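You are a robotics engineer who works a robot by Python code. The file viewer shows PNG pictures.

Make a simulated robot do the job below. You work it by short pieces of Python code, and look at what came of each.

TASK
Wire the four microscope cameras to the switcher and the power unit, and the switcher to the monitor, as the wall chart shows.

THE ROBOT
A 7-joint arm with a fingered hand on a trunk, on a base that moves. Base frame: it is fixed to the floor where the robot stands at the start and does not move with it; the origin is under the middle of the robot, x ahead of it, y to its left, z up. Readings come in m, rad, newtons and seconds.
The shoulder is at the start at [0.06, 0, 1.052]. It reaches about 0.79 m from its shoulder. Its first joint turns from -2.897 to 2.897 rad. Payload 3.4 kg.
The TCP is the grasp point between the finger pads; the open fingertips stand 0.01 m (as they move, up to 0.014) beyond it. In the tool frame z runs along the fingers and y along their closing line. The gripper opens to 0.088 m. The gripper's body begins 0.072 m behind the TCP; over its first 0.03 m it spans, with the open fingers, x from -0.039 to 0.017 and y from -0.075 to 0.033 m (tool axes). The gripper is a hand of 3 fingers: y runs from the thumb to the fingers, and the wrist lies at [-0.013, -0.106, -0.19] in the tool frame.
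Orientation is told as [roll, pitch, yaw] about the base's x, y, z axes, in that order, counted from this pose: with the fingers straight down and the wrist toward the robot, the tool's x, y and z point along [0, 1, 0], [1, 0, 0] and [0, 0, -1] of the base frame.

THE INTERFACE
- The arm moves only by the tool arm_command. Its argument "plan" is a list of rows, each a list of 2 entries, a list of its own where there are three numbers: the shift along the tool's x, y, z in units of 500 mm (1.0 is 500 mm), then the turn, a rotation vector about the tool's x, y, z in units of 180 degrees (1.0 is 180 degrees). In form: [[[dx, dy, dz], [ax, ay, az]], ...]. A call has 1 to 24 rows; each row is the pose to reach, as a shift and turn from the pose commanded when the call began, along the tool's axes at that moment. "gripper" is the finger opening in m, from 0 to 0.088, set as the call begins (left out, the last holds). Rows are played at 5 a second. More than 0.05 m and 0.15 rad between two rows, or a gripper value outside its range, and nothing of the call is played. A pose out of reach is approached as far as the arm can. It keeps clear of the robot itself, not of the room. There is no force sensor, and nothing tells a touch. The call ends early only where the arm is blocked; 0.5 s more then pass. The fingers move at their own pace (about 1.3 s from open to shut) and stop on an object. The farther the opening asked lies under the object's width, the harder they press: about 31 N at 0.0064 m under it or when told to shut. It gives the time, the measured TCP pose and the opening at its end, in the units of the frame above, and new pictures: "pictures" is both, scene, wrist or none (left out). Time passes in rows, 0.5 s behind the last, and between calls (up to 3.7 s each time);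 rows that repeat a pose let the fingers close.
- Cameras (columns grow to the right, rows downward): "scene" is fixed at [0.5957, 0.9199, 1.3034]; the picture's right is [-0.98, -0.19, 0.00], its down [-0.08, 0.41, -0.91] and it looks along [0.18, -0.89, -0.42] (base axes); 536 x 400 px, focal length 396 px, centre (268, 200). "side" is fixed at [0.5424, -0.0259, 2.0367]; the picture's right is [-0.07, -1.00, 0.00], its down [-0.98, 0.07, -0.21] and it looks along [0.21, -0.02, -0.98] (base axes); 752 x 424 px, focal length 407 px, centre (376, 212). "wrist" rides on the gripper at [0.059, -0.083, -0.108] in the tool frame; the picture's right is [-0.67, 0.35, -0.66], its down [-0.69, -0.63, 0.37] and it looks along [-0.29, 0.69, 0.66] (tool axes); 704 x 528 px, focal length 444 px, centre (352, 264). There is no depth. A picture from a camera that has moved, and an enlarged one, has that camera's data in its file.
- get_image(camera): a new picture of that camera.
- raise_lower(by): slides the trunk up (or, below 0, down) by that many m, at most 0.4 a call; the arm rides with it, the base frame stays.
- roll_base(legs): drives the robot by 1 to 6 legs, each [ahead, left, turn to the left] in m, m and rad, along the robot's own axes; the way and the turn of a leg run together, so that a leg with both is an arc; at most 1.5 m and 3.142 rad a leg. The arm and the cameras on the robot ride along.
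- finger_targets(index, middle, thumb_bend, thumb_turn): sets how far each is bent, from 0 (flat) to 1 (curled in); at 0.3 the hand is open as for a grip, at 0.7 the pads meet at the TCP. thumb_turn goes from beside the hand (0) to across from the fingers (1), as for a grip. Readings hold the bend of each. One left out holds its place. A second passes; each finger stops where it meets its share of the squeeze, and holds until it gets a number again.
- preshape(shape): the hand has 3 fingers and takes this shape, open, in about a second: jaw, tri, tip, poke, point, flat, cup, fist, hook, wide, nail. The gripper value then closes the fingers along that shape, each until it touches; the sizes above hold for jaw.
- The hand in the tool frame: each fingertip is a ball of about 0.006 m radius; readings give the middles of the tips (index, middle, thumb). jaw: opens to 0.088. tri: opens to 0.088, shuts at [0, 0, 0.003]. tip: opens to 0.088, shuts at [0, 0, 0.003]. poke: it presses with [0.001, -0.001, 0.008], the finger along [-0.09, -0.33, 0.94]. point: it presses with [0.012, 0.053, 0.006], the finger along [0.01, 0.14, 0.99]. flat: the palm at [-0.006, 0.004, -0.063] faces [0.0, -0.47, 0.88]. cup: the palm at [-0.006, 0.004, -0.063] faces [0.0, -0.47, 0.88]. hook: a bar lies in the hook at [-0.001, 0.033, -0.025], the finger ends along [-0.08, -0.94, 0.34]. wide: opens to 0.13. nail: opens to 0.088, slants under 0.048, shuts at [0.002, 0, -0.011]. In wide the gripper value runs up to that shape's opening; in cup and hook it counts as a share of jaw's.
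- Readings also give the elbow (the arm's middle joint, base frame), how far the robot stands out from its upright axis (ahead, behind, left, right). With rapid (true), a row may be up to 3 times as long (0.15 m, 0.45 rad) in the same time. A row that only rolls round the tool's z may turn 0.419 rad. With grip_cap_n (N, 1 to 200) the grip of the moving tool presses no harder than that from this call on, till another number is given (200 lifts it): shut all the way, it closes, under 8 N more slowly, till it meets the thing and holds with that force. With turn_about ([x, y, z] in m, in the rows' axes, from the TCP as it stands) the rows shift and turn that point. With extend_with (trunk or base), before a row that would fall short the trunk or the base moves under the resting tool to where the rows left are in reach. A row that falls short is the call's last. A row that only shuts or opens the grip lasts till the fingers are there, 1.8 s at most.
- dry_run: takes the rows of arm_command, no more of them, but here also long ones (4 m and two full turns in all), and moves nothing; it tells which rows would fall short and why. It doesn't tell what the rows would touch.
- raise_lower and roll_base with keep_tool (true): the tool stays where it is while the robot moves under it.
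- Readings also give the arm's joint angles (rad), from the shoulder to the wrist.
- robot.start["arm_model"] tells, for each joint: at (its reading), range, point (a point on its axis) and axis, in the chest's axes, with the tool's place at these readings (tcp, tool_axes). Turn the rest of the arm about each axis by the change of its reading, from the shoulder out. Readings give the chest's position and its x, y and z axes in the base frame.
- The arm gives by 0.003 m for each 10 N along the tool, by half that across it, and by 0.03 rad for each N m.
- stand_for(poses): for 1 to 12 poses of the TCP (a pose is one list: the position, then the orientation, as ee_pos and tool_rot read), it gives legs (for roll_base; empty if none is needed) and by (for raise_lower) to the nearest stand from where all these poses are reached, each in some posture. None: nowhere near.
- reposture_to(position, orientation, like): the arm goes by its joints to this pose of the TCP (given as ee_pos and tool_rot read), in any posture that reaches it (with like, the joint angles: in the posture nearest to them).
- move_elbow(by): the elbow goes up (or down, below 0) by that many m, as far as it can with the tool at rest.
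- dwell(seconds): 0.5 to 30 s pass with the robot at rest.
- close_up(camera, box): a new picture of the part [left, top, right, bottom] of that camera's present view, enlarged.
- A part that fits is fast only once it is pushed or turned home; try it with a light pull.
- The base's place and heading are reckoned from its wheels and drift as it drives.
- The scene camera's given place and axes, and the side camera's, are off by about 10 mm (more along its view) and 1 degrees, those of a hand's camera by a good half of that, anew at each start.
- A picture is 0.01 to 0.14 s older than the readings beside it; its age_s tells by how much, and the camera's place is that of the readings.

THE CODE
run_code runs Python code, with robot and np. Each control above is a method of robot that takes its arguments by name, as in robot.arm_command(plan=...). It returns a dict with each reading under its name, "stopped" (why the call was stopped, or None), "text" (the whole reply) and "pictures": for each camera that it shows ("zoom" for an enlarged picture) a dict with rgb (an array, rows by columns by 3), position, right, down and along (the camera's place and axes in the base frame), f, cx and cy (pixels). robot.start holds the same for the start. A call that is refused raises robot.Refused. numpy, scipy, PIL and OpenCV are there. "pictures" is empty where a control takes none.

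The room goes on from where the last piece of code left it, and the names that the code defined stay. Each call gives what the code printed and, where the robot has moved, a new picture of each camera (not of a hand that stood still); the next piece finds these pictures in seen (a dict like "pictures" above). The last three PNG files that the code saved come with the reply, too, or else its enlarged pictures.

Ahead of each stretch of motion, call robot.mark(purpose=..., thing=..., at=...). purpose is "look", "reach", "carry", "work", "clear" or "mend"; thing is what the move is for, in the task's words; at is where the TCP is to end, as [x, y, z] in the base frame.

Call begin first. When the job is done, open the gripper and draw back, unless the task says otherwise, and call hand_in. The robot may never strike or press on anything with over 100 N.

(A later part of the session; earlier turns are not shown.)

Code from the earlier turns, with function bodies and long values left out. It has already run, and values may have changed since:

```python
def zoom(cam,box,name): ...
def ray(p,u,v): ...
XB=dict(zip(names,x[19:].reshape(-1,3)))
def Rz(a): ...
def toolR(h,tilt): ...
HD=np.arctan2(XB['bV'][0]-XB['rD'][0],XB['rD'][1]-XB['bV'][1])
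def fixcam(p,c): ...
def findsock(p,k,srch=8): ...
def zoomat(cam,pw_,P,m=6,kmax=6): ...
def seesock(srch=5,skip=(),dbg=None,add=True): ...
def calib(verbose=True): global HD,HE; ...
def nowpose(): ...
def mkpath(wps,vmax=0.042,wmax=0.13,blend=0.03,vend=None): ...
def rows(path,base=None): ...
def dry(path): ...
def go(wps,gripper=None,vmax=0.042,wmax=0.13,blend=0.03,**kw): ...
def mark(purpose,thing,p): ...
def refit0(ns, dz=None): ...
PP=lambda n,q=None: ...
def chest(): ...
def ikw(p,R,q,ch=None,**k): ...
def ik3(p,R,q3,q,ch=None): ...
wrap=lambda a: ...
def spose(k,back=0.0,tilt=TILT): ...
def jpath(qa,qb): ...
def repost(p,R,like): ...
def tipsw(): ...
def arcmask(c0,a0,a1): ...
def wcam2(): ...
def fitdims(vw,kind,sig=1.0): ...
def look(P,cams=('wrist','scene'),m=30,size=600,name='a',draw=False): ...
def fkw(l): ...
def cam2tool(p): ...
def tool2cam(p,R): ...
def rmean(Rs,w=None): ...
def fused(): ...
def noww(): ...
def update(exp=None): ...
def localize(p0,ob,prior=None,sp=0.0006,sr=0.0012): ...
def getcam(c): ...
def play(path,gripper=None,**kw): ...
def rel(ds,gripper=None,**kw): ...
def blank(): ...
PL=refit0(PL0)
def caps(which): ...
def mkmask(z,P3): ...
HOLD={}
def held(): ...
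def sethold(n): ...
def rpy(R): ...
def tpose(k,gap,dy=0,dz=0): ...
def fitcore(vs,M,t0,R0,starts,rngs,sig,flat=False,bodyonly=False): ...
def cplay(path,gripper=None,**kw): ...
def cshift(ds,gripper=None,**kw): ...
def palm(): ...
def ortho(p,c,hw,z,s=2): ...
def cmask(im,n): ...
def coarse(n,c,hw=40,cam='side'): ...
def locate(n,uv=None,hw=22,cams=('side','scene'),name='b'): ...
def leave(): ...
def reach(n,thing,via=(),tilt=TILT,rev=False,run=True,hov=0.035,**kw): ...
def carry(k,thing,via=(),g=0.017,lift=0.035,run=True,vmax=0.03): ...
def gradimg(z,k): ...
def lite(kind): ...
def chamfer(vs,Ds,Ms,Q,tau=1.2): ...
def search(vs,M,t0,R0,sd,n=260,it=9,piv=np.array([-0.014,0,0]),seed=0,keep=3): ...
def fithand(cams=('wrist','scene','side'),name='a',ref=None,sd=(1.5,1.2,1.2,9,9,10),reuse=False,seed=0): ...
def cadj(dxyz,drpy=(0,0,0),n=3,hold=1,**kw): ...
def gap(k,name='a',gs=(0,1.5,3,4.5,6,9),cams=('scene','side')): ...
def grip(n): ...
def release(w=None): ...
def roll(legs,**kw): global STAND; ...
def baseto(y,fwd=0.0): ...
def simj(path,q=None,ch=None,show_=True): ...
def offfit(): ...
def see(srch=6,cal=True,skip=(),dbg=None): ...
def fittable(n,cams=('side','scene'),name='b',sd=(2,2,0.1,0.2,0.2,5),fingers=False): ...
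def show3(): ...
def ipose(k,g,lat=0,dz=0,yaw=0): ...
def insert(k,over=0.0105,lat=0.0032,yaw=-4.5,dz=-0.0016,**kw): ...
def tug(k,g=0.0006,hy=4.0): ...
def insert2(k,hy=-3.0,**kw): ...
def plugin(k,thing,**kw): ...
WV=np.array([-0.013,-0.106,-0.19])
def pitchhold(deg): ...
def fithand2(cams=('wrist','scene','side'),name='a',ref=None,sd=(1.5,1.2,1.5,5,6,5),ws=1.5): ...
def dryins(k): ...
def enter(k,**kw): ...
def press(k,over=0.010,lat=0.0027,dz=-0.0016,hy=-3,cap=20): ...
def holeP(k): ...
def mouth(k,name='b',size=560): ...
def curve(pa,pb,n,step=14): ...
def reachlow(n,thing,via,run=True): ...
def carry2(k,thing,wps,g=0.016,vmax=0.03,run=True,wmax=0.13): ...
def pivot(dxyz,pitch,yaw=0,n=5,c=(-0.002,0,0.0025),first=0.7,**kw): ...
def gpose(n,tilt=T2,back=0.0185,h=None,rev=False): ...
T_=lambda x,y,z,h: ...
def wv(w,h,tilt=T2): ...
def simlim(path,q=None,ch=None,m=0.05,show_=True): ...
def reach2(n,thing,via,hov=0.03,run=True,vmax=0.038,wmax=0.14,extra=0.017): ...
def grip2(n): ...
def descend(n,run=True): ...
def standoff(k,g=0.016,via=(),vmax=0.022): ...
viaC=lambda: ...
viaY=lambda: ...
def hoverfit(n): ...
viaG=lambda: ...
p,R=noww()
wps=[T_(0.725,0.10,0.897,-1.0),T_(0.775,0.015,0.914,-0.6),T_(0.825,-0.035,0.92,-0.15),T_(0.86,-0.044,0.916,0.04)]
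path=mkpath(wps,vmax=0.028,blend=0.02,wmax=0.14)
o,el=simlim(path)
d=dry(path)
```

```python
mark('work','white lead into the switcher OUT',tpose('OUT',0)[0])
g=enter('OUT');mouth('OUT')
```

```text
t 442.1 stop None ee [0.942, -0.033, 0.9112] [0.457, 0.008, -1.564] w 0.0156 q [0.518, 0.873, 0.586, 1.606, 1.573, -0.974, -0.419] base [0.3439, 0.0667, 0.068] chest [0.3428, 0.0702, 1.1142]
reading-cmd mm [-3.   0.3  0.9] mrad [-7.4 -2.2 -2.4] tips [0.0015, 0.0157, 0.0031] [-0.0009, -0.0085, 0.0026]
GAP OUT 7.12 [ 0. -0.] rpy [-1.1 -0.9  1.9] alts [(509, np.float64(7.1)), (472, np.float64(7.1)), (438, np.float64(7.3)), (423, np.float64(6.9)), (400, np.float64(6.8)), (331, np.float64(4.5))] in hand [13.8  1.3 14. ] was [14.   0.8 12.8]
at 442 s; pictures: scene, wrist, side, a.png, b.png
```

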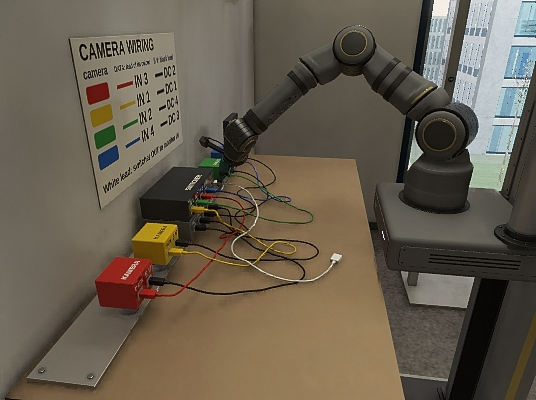

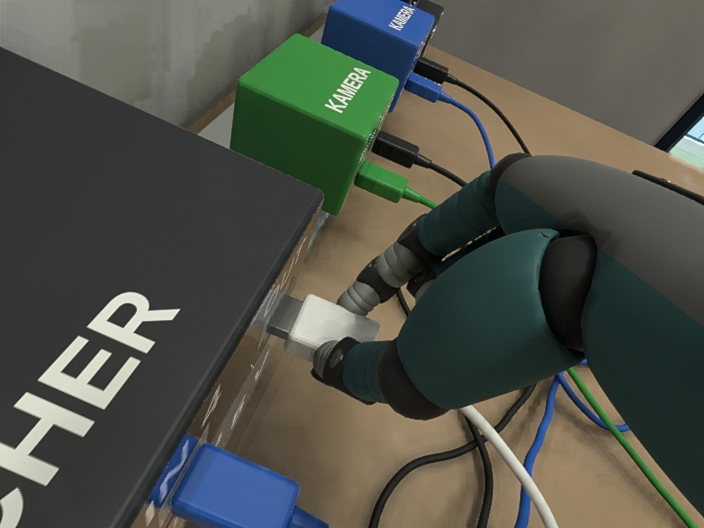

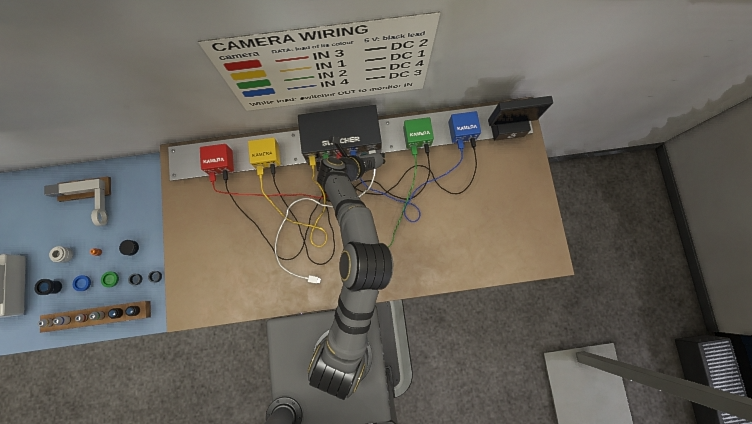

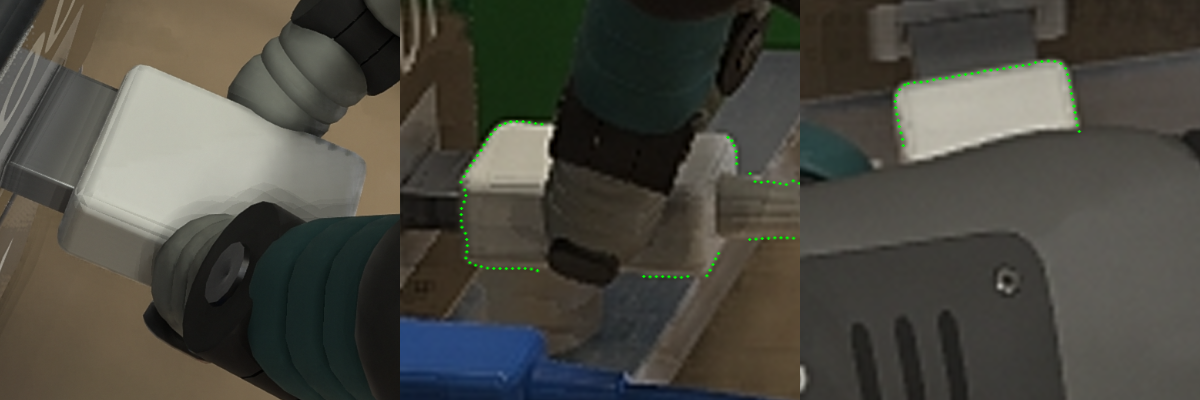

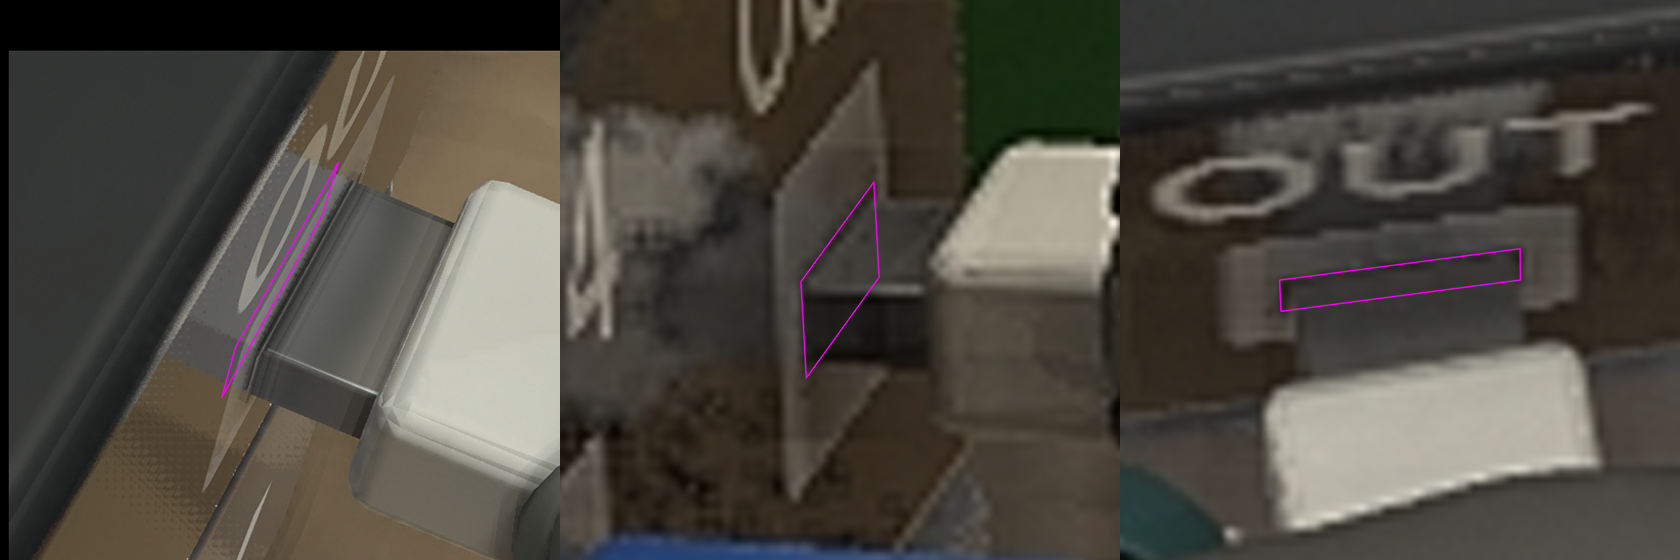

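```python
press('OUT',dz=-0.0015,over=0.0105,cap=21,lat=0.0025,hy=-5)
```

```text
t 444.0 stop None ee [0.9538, -0.0303, 0.9093] [0.454, 0.008, -1.589] w 0.017 q [0.487, 0.92, 0.585, 1.518, 1.6, -1.012, -0.45] base [0.3439, 0.0667, 0.068] chest [0.3408, 0.0695, 1.1145]
reading-cmd mm [-7.3 -1.4  1.9] mrad [ -7.7   0.8 -11.2] tips [0.0, 0.0171, 0.0031] [-0.003, -0.0069, -0.0005]
GAP OUT 0.20 [-0.1 -0.2] rpy [0.5 0.8 1.7] alts [(463, np.float64(0.2)), (462, np.float64(0.1)), (457, np.float64(0.3)), (443, np.float64(0.3)), (365, np.float64(-0.1)), (296, np.float64(-0.3))] in hand [10.8  1.8 11.9] was [14.   0.8 12.8]
t 445.5 stop None ee [0.9491, -0.0328, 0.9098] [0.458, 0.009, -1.428] w 0.0158 q [0.571, 0.857, 0.604, 1.648, 1.491, -0.873, -0.476] base [0.3441, 0.0667, 0.068] chest [0.3428, 0.0683, 1.1129]
reading-cmd mm [0.1 0.1 0.4] mrad [-6.7 -4.1 -5.8] tips [-0.0005, 0.0144, 0.0027] [0.0034, -0.0081, 0.0019]
GAP OUT -0.13 [-0.1  0. ] rpy [2.9 0.2 0.1] alts [(537, np.float64(-0.1)), (453, np.float64(-0.0)), (431, np.float64(-0.2)), (405, np.float64(-0.4)), (388, np.float64(0.3)), (387, np.float64(-0.2))] in hand [14.3  3.1 13.4] was [14.   0.8 12.8]
DONE OUT
at 445 s; pictures: scene, wrist, side, a.png
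```

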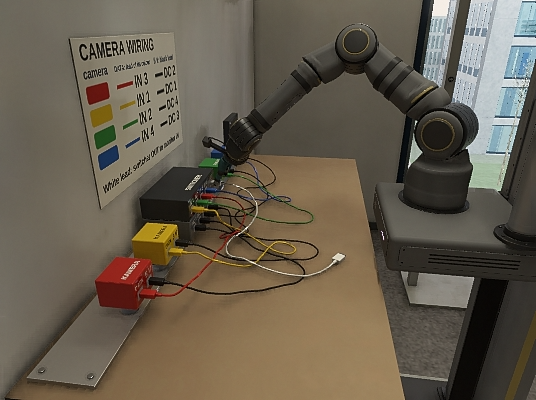

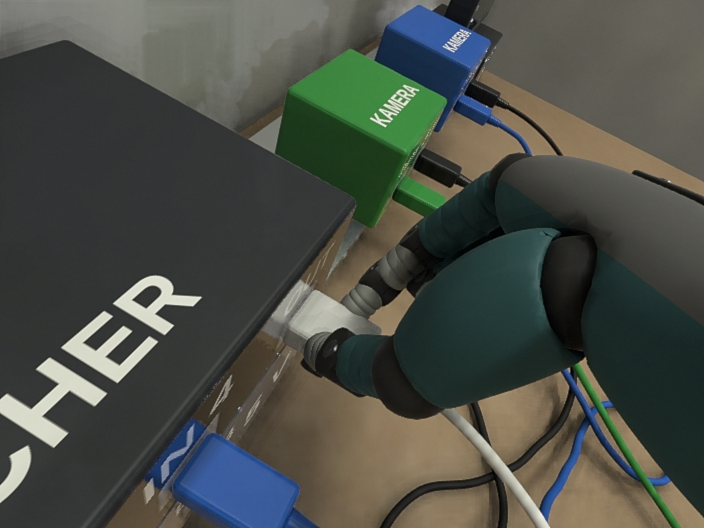

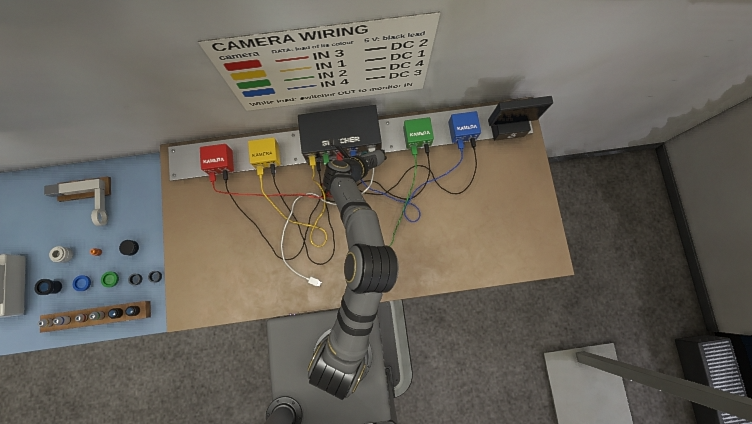

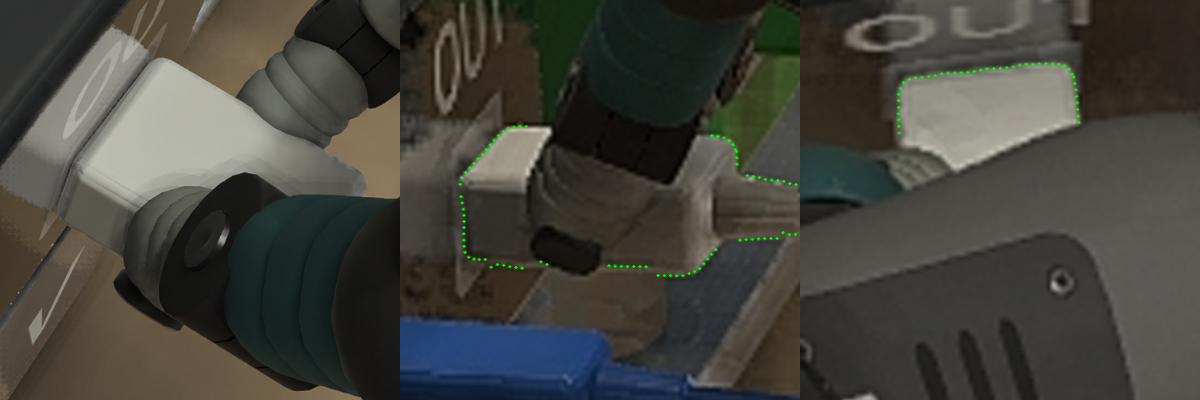

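```python
locate('W2',uv=(314,282),name='c')
n='W2';pg,Rg=gpose(n);a=PL[n][3];hp=pg+Rz(a)@[-0.004,0,0.022];print(pg,(pg+Rg@WV).round(3))
def viaW():
    p,R=noww();return [(p+Rz(HD)@[-0.028,0,0.03],R),T_(0.83,0.0,0.95,-0.45),T_(0.70,0.08,0.915,-1.3),(hp,Rg)]
path=mkpath(viaW(),vmax=0.04,blend=0.018,wmax=0.147);o,el=simlim(path+[(pg,Rg)]);print(o[::3].round(2));d=dry(path);print(len(path),d[:30]);zoom('side',[260,230,380,330],'d')
```

```text
coarse W2 0.87 [ 0.584   0.143   0.8239 -2.042 ] -117.0
scores [(1012, [-0.0, 0.0, -1.0]), (1007, [-0.0, 0.0, -1.0]), (971, [-0.0, 0.0, -0.0])]
fit dx [ 0.46  0.33  0.03  0.1   0.15 -0.83] sd [0.11 0.06 0.08 0.35 0.26 0.23] med [('side', 98, 0.15), ('scene', 151, 0.1)]
W2 [ 0.5839  0.1425  0.824  -2.0565] heading -117.8 [   0.1    0.2 -121.4]
[0.5921 0.1614 0.8283] [0.742 0.218 0.976]
q end [ 0.24  1.06  0.65  1.84  2.77 -1.29  1.41] elbow end [0.63 0.05 1.22] min z 1.216 max err 0.0 max dq 0.17
[[ 0.6   0.79  0.62  1.72  1.51 -0.87 -0.47]
 [ 0.52  0.65  0.66  1.91  1.63 -1.12 -0.09]
 [ 0.38  0.7   0.69  1.9   1.88 -1.43  0.29]
 [ 0.27  0.8   0.7   1.83  2.19 -1.61  0.64]
 [ 0.23  0.9   0.7   1.79  2.49 -1.61  1.  ]
 [ 0.24  0.99  0.69  1.83  2.73 -1.43  1.33]
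 [ 0.24  1.06  0.65  1.84  2.77 -1.29  1.41]]
18 every row is in reach
fingerti
at 445 s; pictures: scene, wrist, side, c.png, d.png
```

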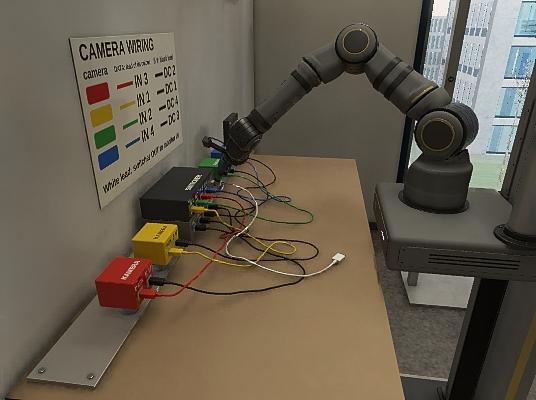

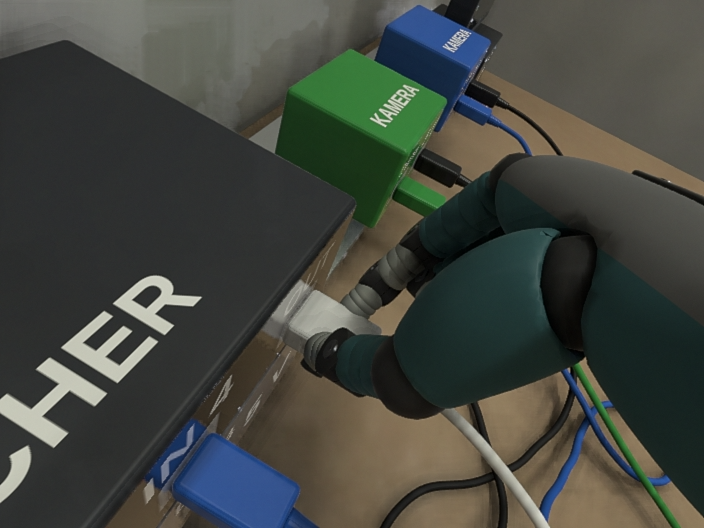

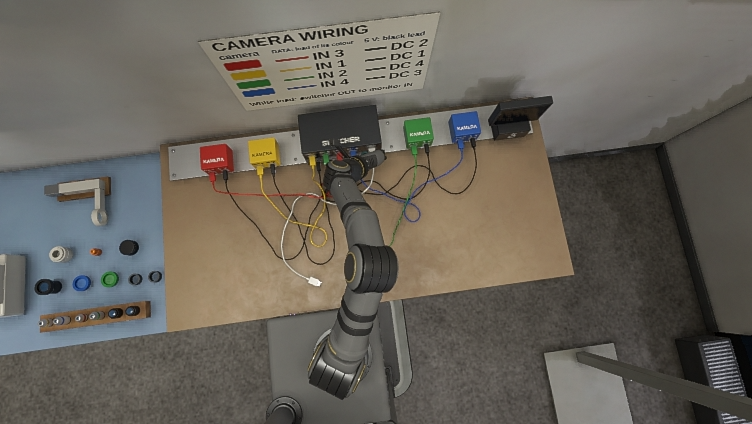

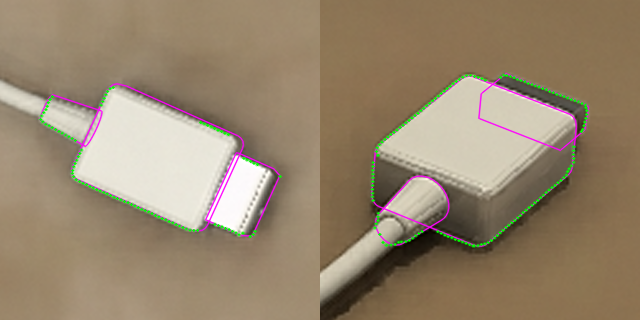

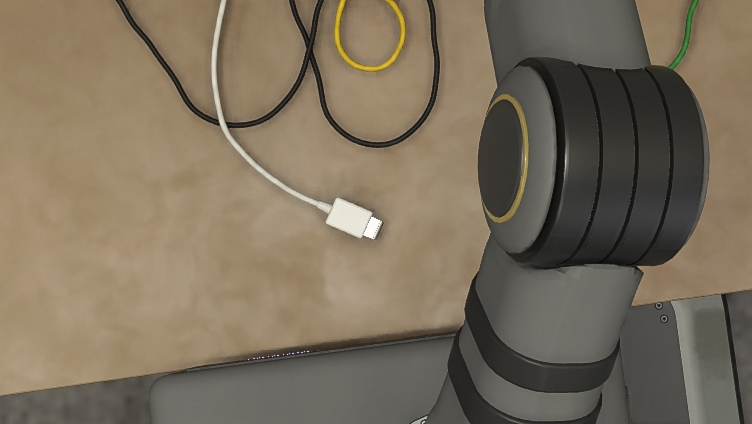

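```python
mark('clear','white lead at the switcher OUT',leave()[0]);release(0.031)
path=mkpath(viaW(),vmax=0.04,blend=0.018,wmax=0.147)
mark('reach','white lead, free plug',pg);play(path,gripper=0.035);print(noww()[0]-hp);e=hoverfit(n);HOLD['on']=False;gap('OUT',gs=(0,1.5,3));HOLD['on']=True
```

```text
t 447.1 stop None ee [0.9479, -0.0322, 0.9094] [0.46, 0.011, -1.429] w 0.0329 q [0.572, 0.855, 0.606, 1.651, 1.491, -0.873, -0.475] base [0.344, 0.0667, 0.068] chest [0.3416, 0.069, 1.1143]
reading-cmd mm [-1.1  0.8  0.9] mrad [-5.5 -5.1 -5.7] tips [-0.0003, 0.0211, 0.0033] [0.0014, -0.0208, 0.002]
t 451.4 stop None ee [0.6023, 0.1668, 0.8518] [0.61, -0.001, 2.679] w 0.0362 q [0.394, 1.112, 0.85, 1.868, 2.648, -1.393, 1.538] base [0.344, 0.0667, 0.068] chest [0.342, 0.0688, 1.1125]
reading-expected mm [ 0.2 -1.4  1. ] mrad [1.3 0.4 5.1]
[ 0.0001 -0.0005  0.0004]
scores [(1011, [-0.0, 1.0, -8.0]), (296, [4.0, -0.0, -1.0]), (41, [-0.0, -0.0, -1.0])]
fit dx [ 5.14 -8.27  0.53 -0.05  1.32 -8.29] sd [0.06 0.12 0.18 0.28 0.39 0.24] med [('wrist', 241, 0.04)]
W2 [ 0.5724  0.1429  0.8242 -2.2013] heading -126.1 [  -0.1    1.3 -129.7]
moved [-11.6   0.4   0.   -8.3]
GAP OUT -0.13 [-0.1 -0. ] rpy [ 0.8  0.3 -0.1] alts [(1166, np.float64(-0.1)), (1048, np.float64(-0.1)), (951, np.float64(-0.2)), (860, np.float64(0.3)), (795, np.float64(1.1)), (762, np.float64(3.0))] in hand [  42.6 -416.9  -34.8] was [14.   0.8 12.8]
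at 451 s; pictures: scene, wrist, side, b.png, a.png
```

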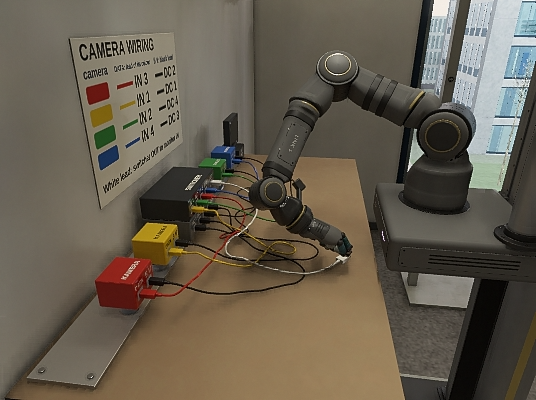

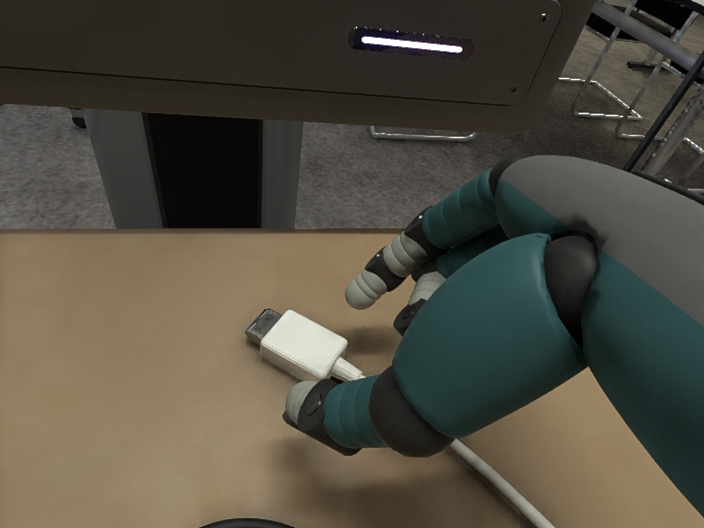

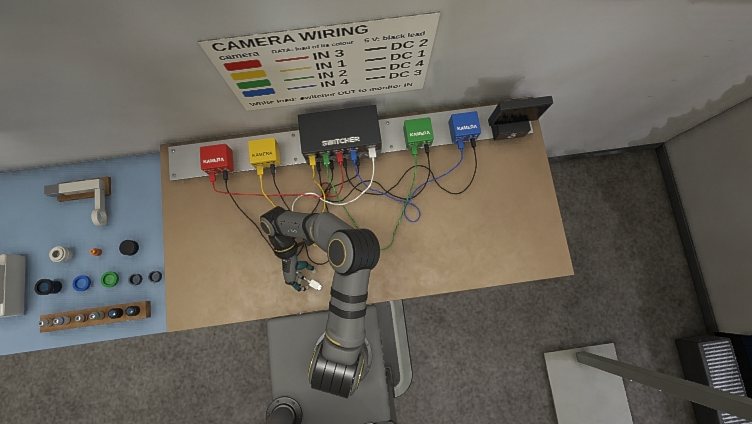

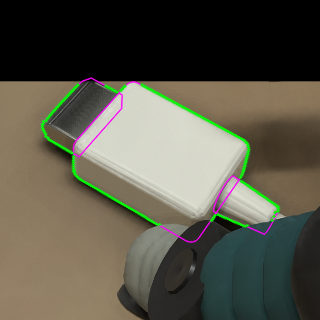

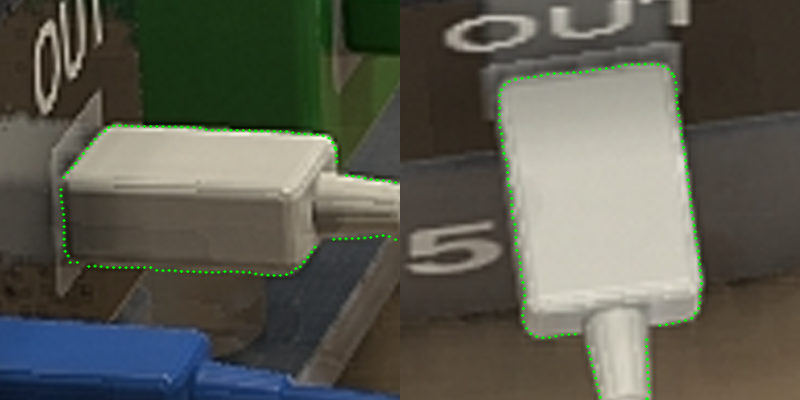

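```python
e=hoverfit(n)
if e<0.004:
    pg,Rg=gpose(n);p,R=noww()
    path=[(pg+(p-pg)*np.array([u,u,s]),rmean([R,Rg],[u+1e-9,1-u])) for u,s in((0.45,0.8),(0.1,0.48),(0,0.18),(0,0))];print(dry(path)[:30]);play(path);print('off',((noww()[0]-pg)*1000).round(1))
    grip2(n);fithand(cams=('wrist','side'),sd=(2,2,1.5,4,4,8))
```

```text
scores [(1141, [-0.0, 1.0, 0.0]), (1140, [-0.0, 1.0, 0.0]), (1119, [-0.0, 1.0, 0.0])]
fit dx [-0.11  0.13  0.52 -0.21  1.05  0.17] sd [0.06 0.1  0.17 0.43 0.34 0.21] med [('wrist', 277, 0.04)]
W2 [ 0.5725  0.1429  0.8243 -2.1983] heading -126.0 [  -0.2    1.  -129.5]
moved [ 0.  -0.   0.   0.2]
every row is in reach
fingerti
t 452.5 stop None ee [0.5916, 0.1623, 0.8292] [0.609, -0.003, 2.529] w 0.0362 q [0.527, 1.227, 0.899, 1.895, 2.567, -1.333, 1.66] base [0.344, 0.0667, 0.068] chest [0.342, 0.0687, 1.1121]
reading-expected mm [ 0.1 -0.9  1.6] mrad [ 4.3  1.5 -1.8]
off [ 0.  -0.3  0.6]
t 454.2 stop None ee [0.5916, 0.162, 0.8291] [0.609, -0.003, 2.529] w 0.0215 q [0.527, 1.225, 0.897, 1.897, 2.566, -1.333, 1.66] base [0.344, 0.0667, 0.068] chest [0.342, 0.0686, 1.1121]
reading-expected mm [-0.1 -0.9  0.9] mrad [ 1.1  0.1 -0.4]
tips [[0.0104, 0.0113, 0.0024], [-0.0068, -0.0029, -0.0427], [-0.0003, -0.0141, 0.0017]] [13.4 -1.  15.7]
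scores [(997, [-0.0, 0.0, 3.0]), (890, [-3.0, 1.0, 3.0]), (879, [-3.0, 2.0, 2.0])]
fit dx [ 1.13  0.49 -0.03 -1.53  1.05  2.19] sd [0.05 0.09 0.14 0.56 0.36 0.23] med [('wrist', 205, 0.02), ('side', 58, 0.25)]
in hand [14.4 -2.  16. ] plug rpy [  -1.7    1.2 -127.4]
at 455 s; pictures: scene, wrist, side, b.png, a.png
```

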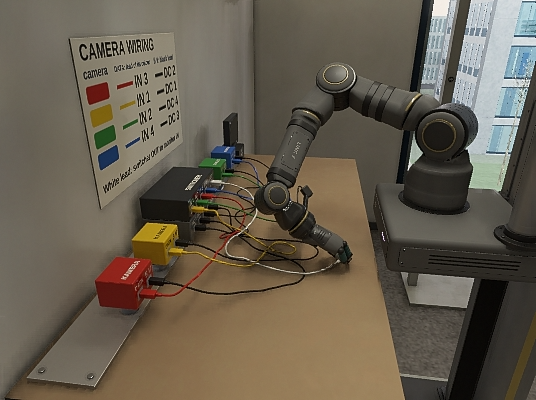

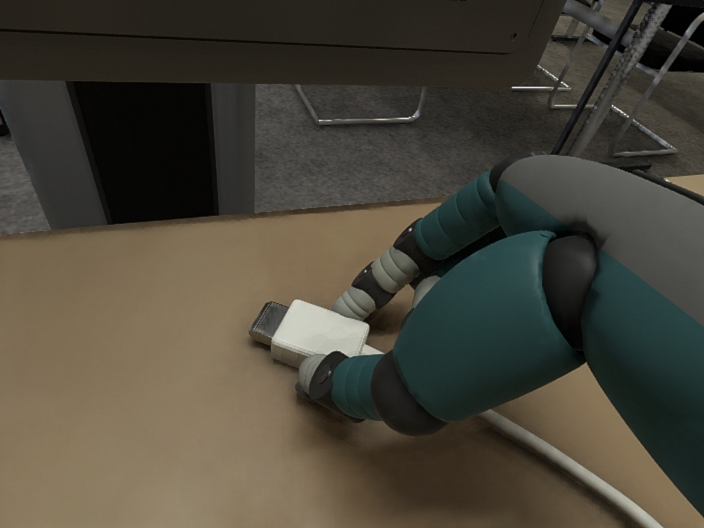

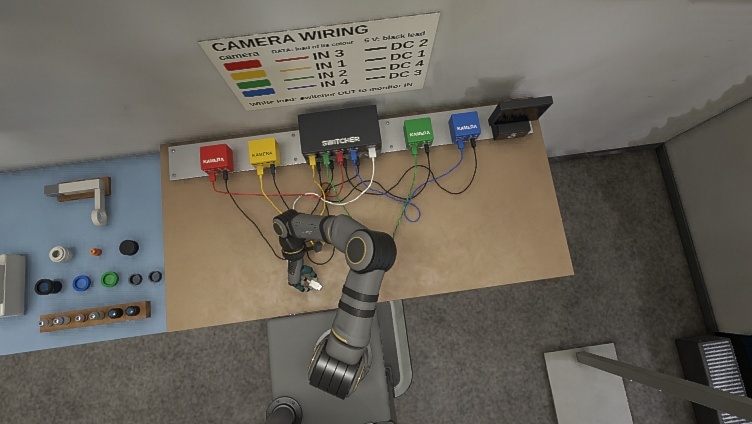

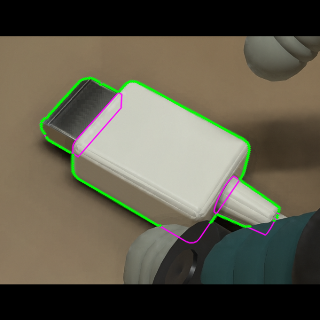

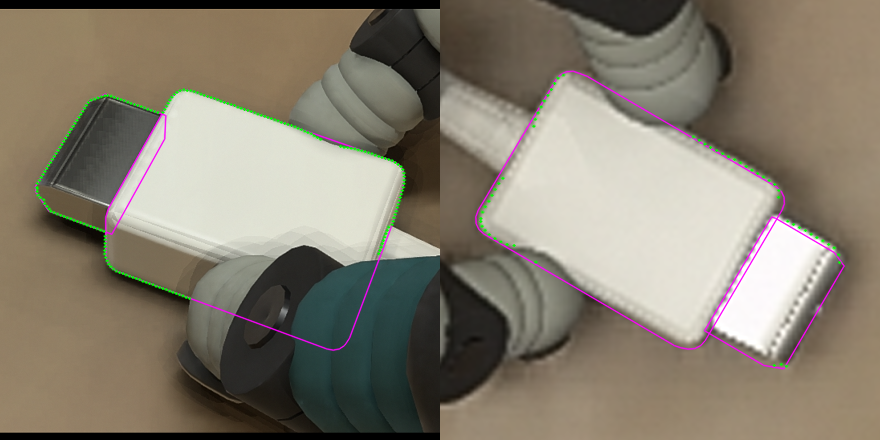

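```python
za=fixcam(zoom('side',[480,85,565,150],'b'),'s');zb=fixcam(zoom('scene',[205,105,275,170],'c'),'c');print(XB['MON'],XB['bV'])
```

```text
[ 0.9835 -0.4761  0.8485] [ 0.9752 -0.3455  0.8804]
at 455 s; pictures: b.png, c.png
```

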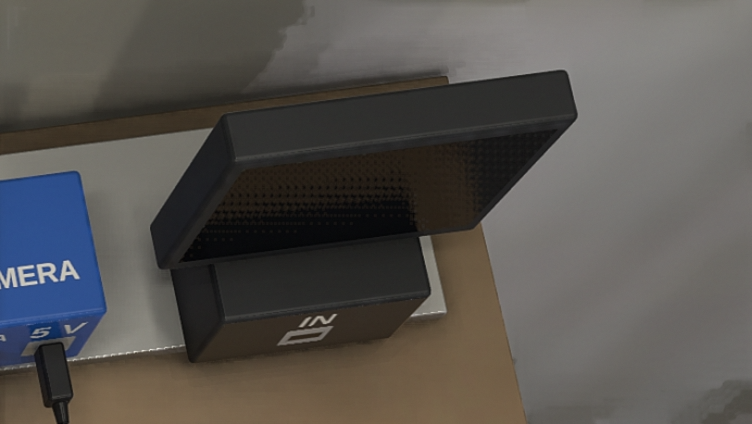

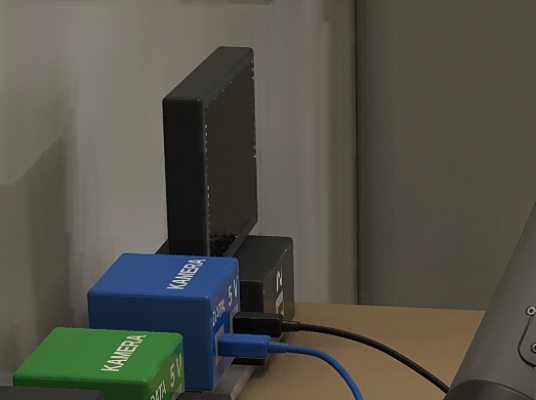

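```python
def tri2(pa,ua,pb,ub):
    o1,d1=ray(pa,*ua);o2,d2=ray(pb,*ub);t=np.linalg.lstsq(np.c_[d1,-d2],o2-o1,rcond=None)[0];a=o1+t[0]*d1;b=o2+t[1]*d2;return (a+b)/2,np.linalg.norm(a-b)
for ua,ub in(((235,161),(201,99)),((577,117),(253,48))):
    X,e=tri2(za,ua,zb,ub);print(X.round(4),round(e,4),'rel MON',(Rz(-HD)@(X-XB['MON'])).round(4))
for tl in(35,30,25):
    R=toolR(HD,np.radians(tl));p=XB['MON']+Rz(HD)@[0.005,0,0]-R@np.array([0.0185*np.cos(np.radians(tl))-0.0015,0,0.0185*np.sin(np.radians(tl))+0.0045]);print(tl,(Rz(-HD)@(p+R@[0.059,-0.083,-0.108]-XB['MON'])).round(4))
```

```text
[ 1.008  -0.4012  0.996 ] 0.0005 rel MON [0.0292 0.0732 0.1475]
[ 1.0172 -0.5475  0.9956] 0.0006 rel MON [ 0.0292 -0.0734  0.1471]
35 [-0.0285  0.083   0.1269]
30 [-0.0174  0.083   0.1277]
25 [-0.0062  0.083   0.1275]
at 455 s; pictures: none, as the robot has not moved
```

```python
p,R=noww();wps=[(p+[0.004,-0.003,0.018],R),T_(0.615,0.10,0.872,-1.9),T_(0.645,-0.02,0.88,-1.55)]
path=mkpath(wps,vmax=0.03,blend=0.018,wmax=0.14);o,el=simlim(path);d=dry(path);print(len(path),d[:60])
if d.startswith('every'):
    mark('carry','white lead to the monitor IN',tpose('MON',0)[0]);play(path)
    r=roll(baseto(-0.15,0.03));print(noww()[0],r['stopped']);zoom('scene',[170,140,370,300],'c');zoom('side',[270,130,530,290],'d')
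```

```text
q end [ 0.77  0.98  0.89  2.01  2.16 -1.62  1.02] elbow end [ 0.58 -0.06  1.24] min z 1.187 max err 0.0 max dq 0.1
9 every row is in reach
fingertips at the last pose, as now be
t 457.0 stop None ee [0.6567, -0.0152, 0.8807] [0.616, -0.002, -3.103] w 0.0182 q [0.754, 0.977, 0.867, 2.004, 2.157, -1.614, 1.018] base [0.344, 0.0667, 0.068] chest [0.3428, 0.0694, 1.1146]
reading-expected mm [0.4 0.6 0.1] mrad [-4.4  1.3  0.7]
t 458.8 stop None ee [0.7069, -0.233, 0.8809] [0.613, -0.001, -3.087] w 0.0184 q [0.757, 0.976, 0.869, 2.005, 2.159, -1.613, 1.012] base [0.3874, -0.1565, 0.08] chest [0.3902, -0.1517, 1.1131]
[ 0.6916 -0.2372  0.8803] None
at 459 s; pictures: scene, wrist, side, c.png, d.png
```

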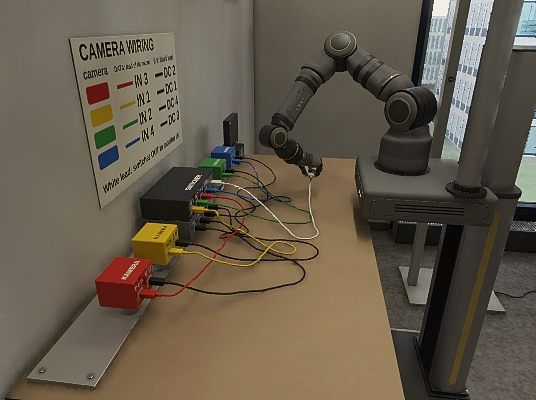

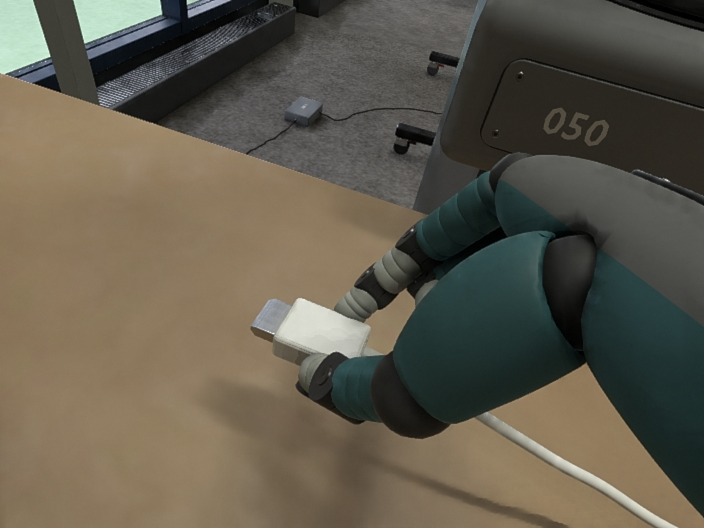

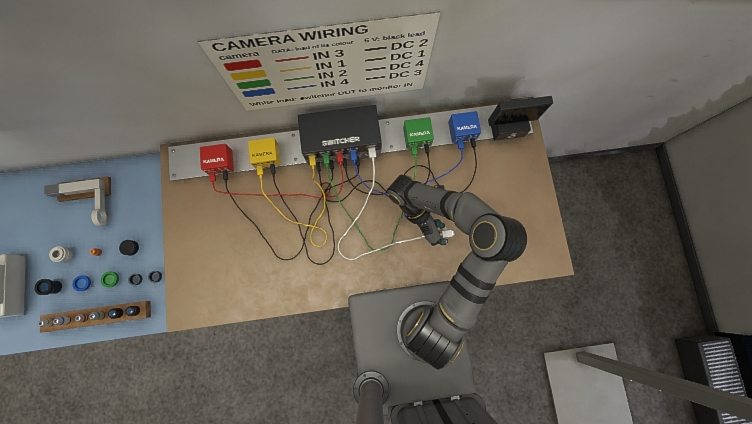

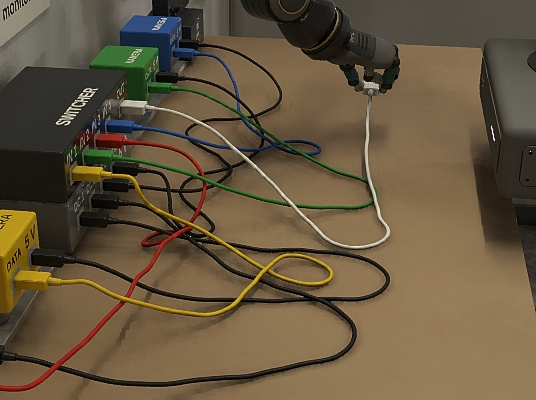

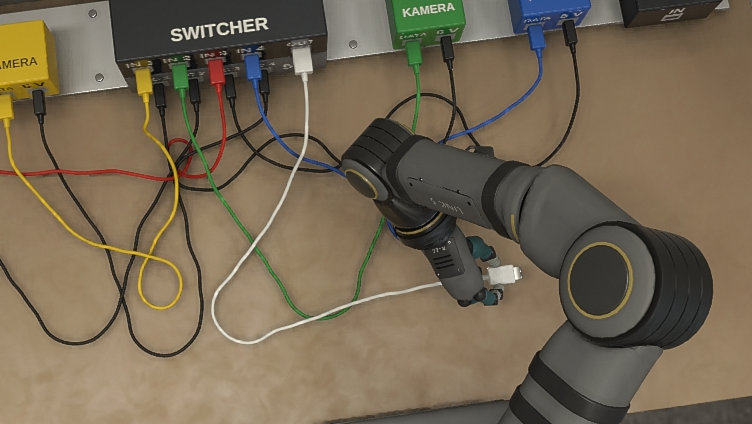

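```python
wps=[T_(0.72,-0.35,0.88,-1.3),T_(0.765,-0.44,0.875,-0.85),T_(0.83,-0.478,0.868,-0.3),T_(0.895,-0.481,0.862,0.05)]
path=mkpath(wps,vmax=0.028,blend=0.02,wmax=0.14);o,el=simlim(path);print(o[::4].round(2));d=dry(path);print(len(path),d[:60])
if d.startswith('every'):
    play(path);zoom('side',[290,110,560,280],'d');zoom('scene',[190,130,370,265],'c');see(12);see();fithand2(sd=(1.5,2,1.5,8,12,10))
```

```text
q end [ 1.14  0.96  0.56  1.75  0.77 -0.57 -0.09] elbow end [ 0.56 -0.34  1.24] min z 1.239 max err 0.0 max dq 0.12
[[ 0.77  0.97  0.86  2.01  2.13 -1.61  0.97]
 [ 0.94  0.9   0.77  2.    1.84 -1.51  0.63]
 [ 1.07  0.85  0.66  2.01  1.38 -1.2   0.27]
 [ 1.15  0.88  0.58  1.92  0.94 -0.8   0.04]]
16 every row is in reach
fingertips at the last pose, as now be
t 462.8 stop None ee [0.9142, -0.4743, 0.8622] [0.611, -0.001, -1.502] w 0.017 q [1.131, 0.953, 0.539, 1.752, 0.766, -0.562, -0.082] base [0.3873, -0.1563, 0.08] chest [0.391, -0.1531, 1.1145]
reading-expected mm [-0.9 -1.4 -0.8] mrad [-0.4  2.5  2. ]
MON(5.0,3.4|0.94,1.16)
OFF [ -9.4  -3.8 -16.7] chi2 0/2
loc d [-0.99  0.64 -1.22  0.02  0.54  0.26] chi2 4.7/2
MON(0.0,0.0|0.96,1.10)
OFF [ -9.4  -3.8 -16.7] chi2 0/4
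loc d [-0.    0.01 -0.01  0.    0.    0.  ] chi2 0.0/2
scores [(643, [7.0, -8.0, -8.0]), (637, [6.0, -8.0, -7.0])]
fit dx [ 0.94 -0.92  0.72  6.72 -7.56 -7.54] sd [0.08 0.19 0.29 0.98 0.42 0.41] med [('wrist', 192, 0.05)]
scores [1135, 1133, 1133] hand shift [-0.43  0.04  0.29] med [('wrist', 187, 0.03), ('scene', 51, 0.1), ('side', 70, 0.06)]
in hand [16.5  0.8 14.5] plug rpy [ 4.9 -6.1 -6.5]
at 463 s; pictures: scene, wrist, side, d.png, c.png, a.png
```

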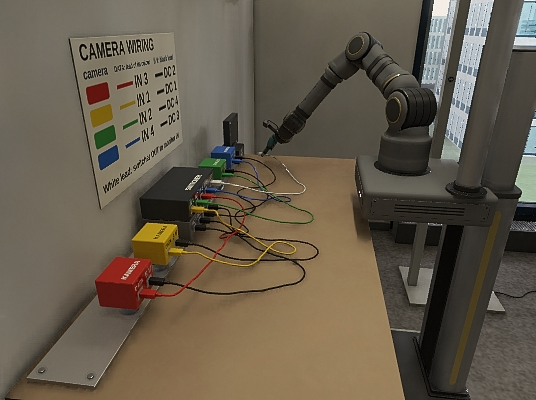

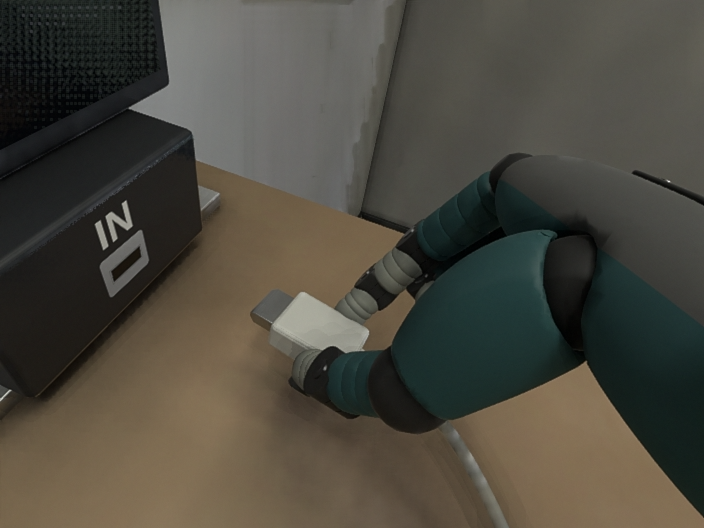

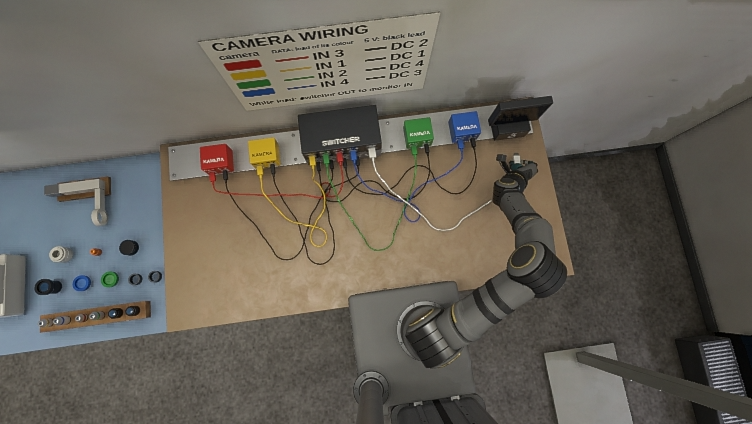

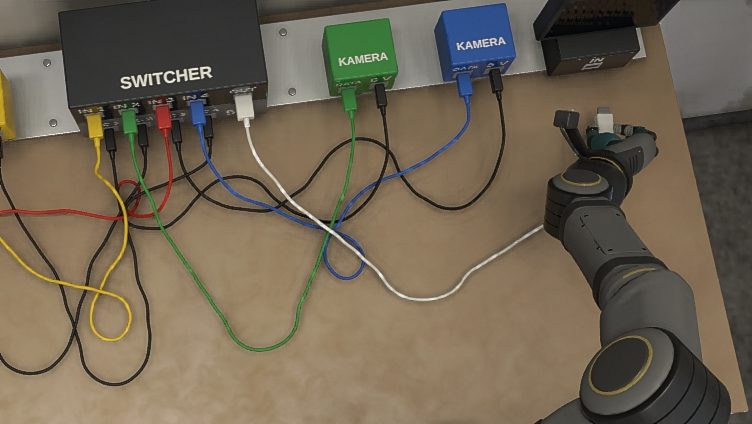

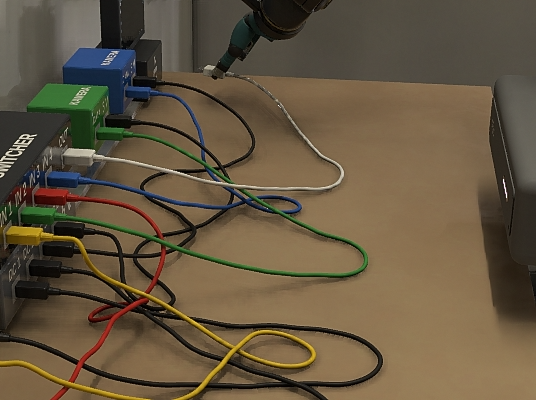

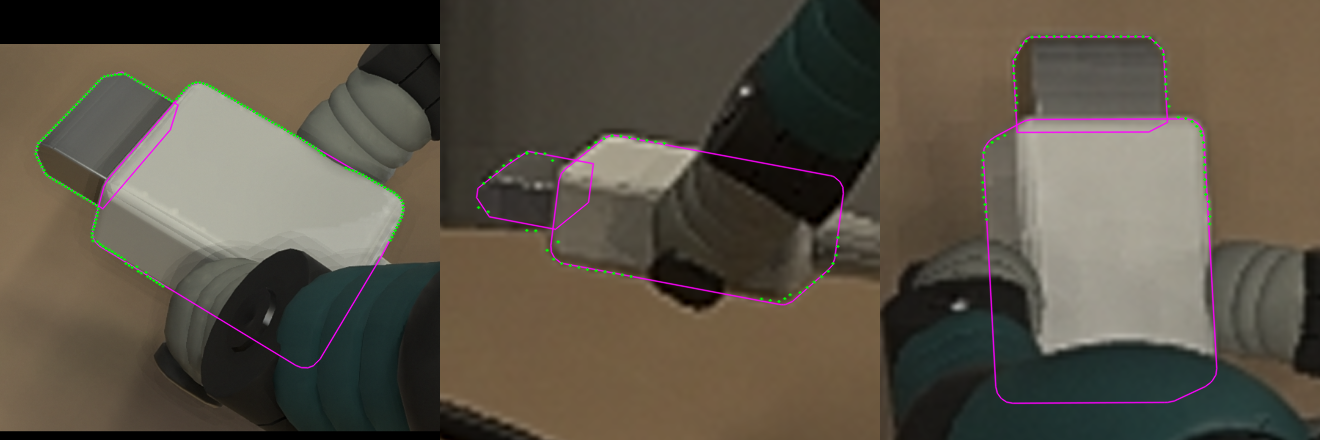

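```python
standoff('MON')
```

```text
q end [ 0.93  1.04  0.44  1.5   1.   -0.51 -0.4 ] elbow end [ 0.61 -0.32  1.22] min z 1.219 max err 0.0 max dq 0.16
4 every row is in reach
fingerti every row is in reach
fingertips at the last pose, as now be
t 464.4 stop None ee [0.9641, -0.4756, 0.8539] [0.498, -0.075, -1.393] w 0.0155 q [0.941, 1.052, 0.445, 1.489, 1.004, -0.51, -0.415] base [0.3873, -0.1563, 0.08] chest [0.3912, -0.1527, 1.1148]
reading-expected mm [ 0.4 -1.9  0.4] mrad [ 0.1 -1.6 -3.1]
MON(0.3,0.3|0.92,1.12)
OFF [ -9.4  -3.8 -16.7] chi2 0/6
loc d [ 0.34  0.28 -0.05  0.01  0.    0.04] chi2 0.3/2
scores [(776, [-2.0, 1.0, 3.0]), (761, [-2.0, 1.0, 3.0])]
fit dx [-0.55  0.47 -0.39 -2.1   1.8   2.69] sd [0.06 0.13 0.17 0.66 0.31 0.26] med [('wrist', 199, 0.02)]
scores [1165, 1163, 1159] hand shift [-0.17 -0.33 -0.32] med [('wrist', 195, 0.02), ('scene', 45, 0.27), ('side', 59, 0.09)]
in hand [15.7 -0.5 14.9] plug rpy [-1.8  1.8  2.5]
front rel socket (in,left,up) mm [-16.19   0.25  -1.05] tip [-6.9   0.66 -1.34]
at 464 s; pictures: scene, wrist, side, a.png
```

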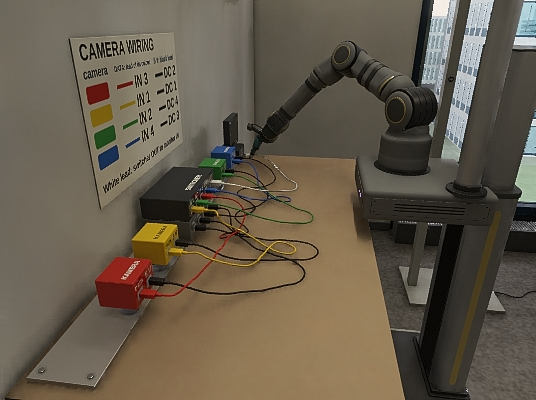

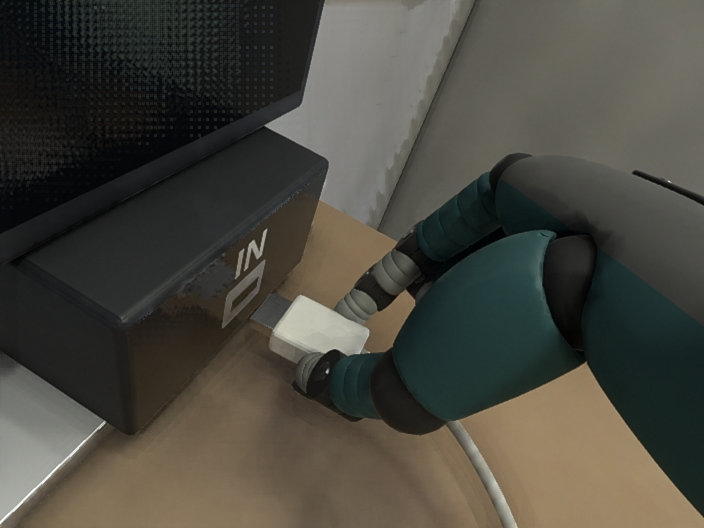

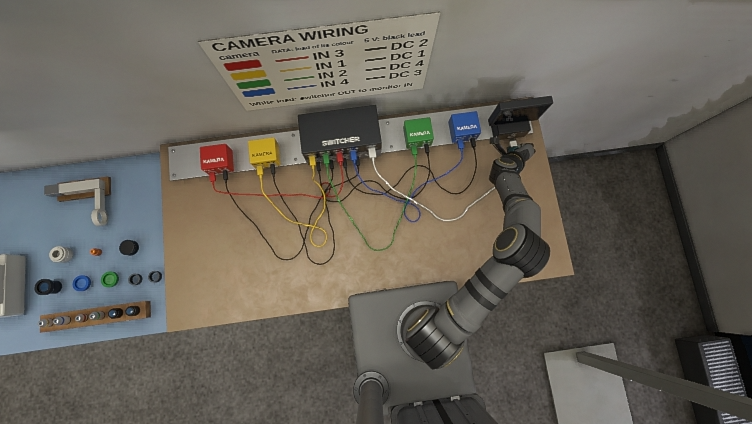

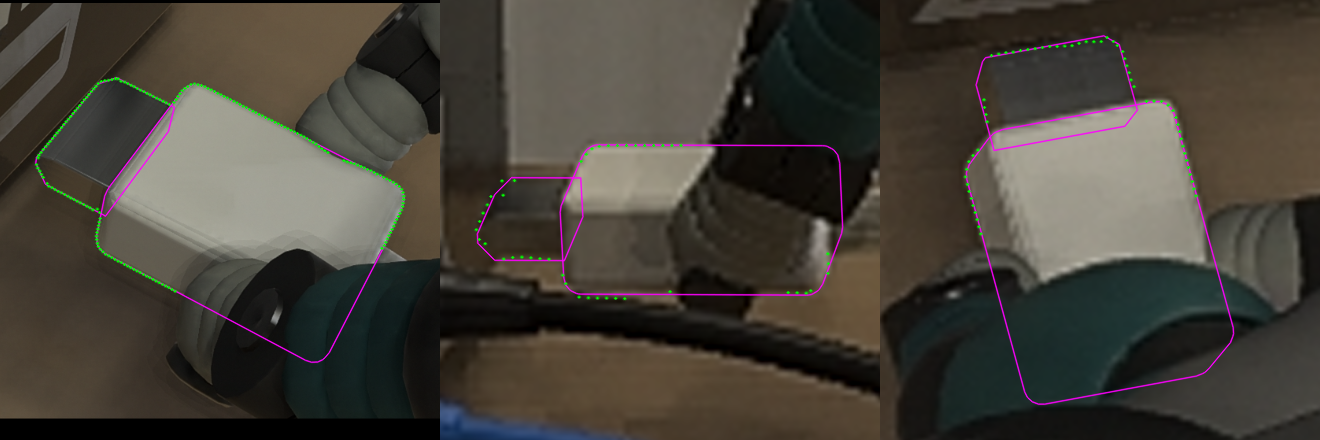

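```python
mark('work','white lead into the monitor IN',tpose('MON',0)[0])
g=enter('MON');mouth('MON')
```

```text
t 466.2 stop None ee [0.9738, -0.4752, 0.8544] [0.53, -0.05, -1.441] w 0.0162 q [0.922, 1.075, 0.452, 1.442, 1.063, -0.517, -0.415] base [0.3873, -0.1563, 0.08] chest [0.3907, -0.1529, 1.1148]
reading-cmd mm [-1.  -1.9  1.4] mrad [-4.3 -1.3 -1.7] tips [0.0006, 0.0125, 0.0034] [-0.0008, -0.0141, 0.0025]
GAP MON 7.93 [ 0.2 -0.1] rpy [-1.4  1.1  3.9] alts [(300, np.float64(7.9)), (290, np.float64(9.6)), (288, np.float64(9.6)), (274, np.float64(7.5)), (268, np.float64(7.9)), (255, np.float64(9.4))] in hand [13.1 -2.2 14.8] was [15.7 -0.5 14.9]
at 466 s; pictures: scene, wrist, side, a.png, b.png
```

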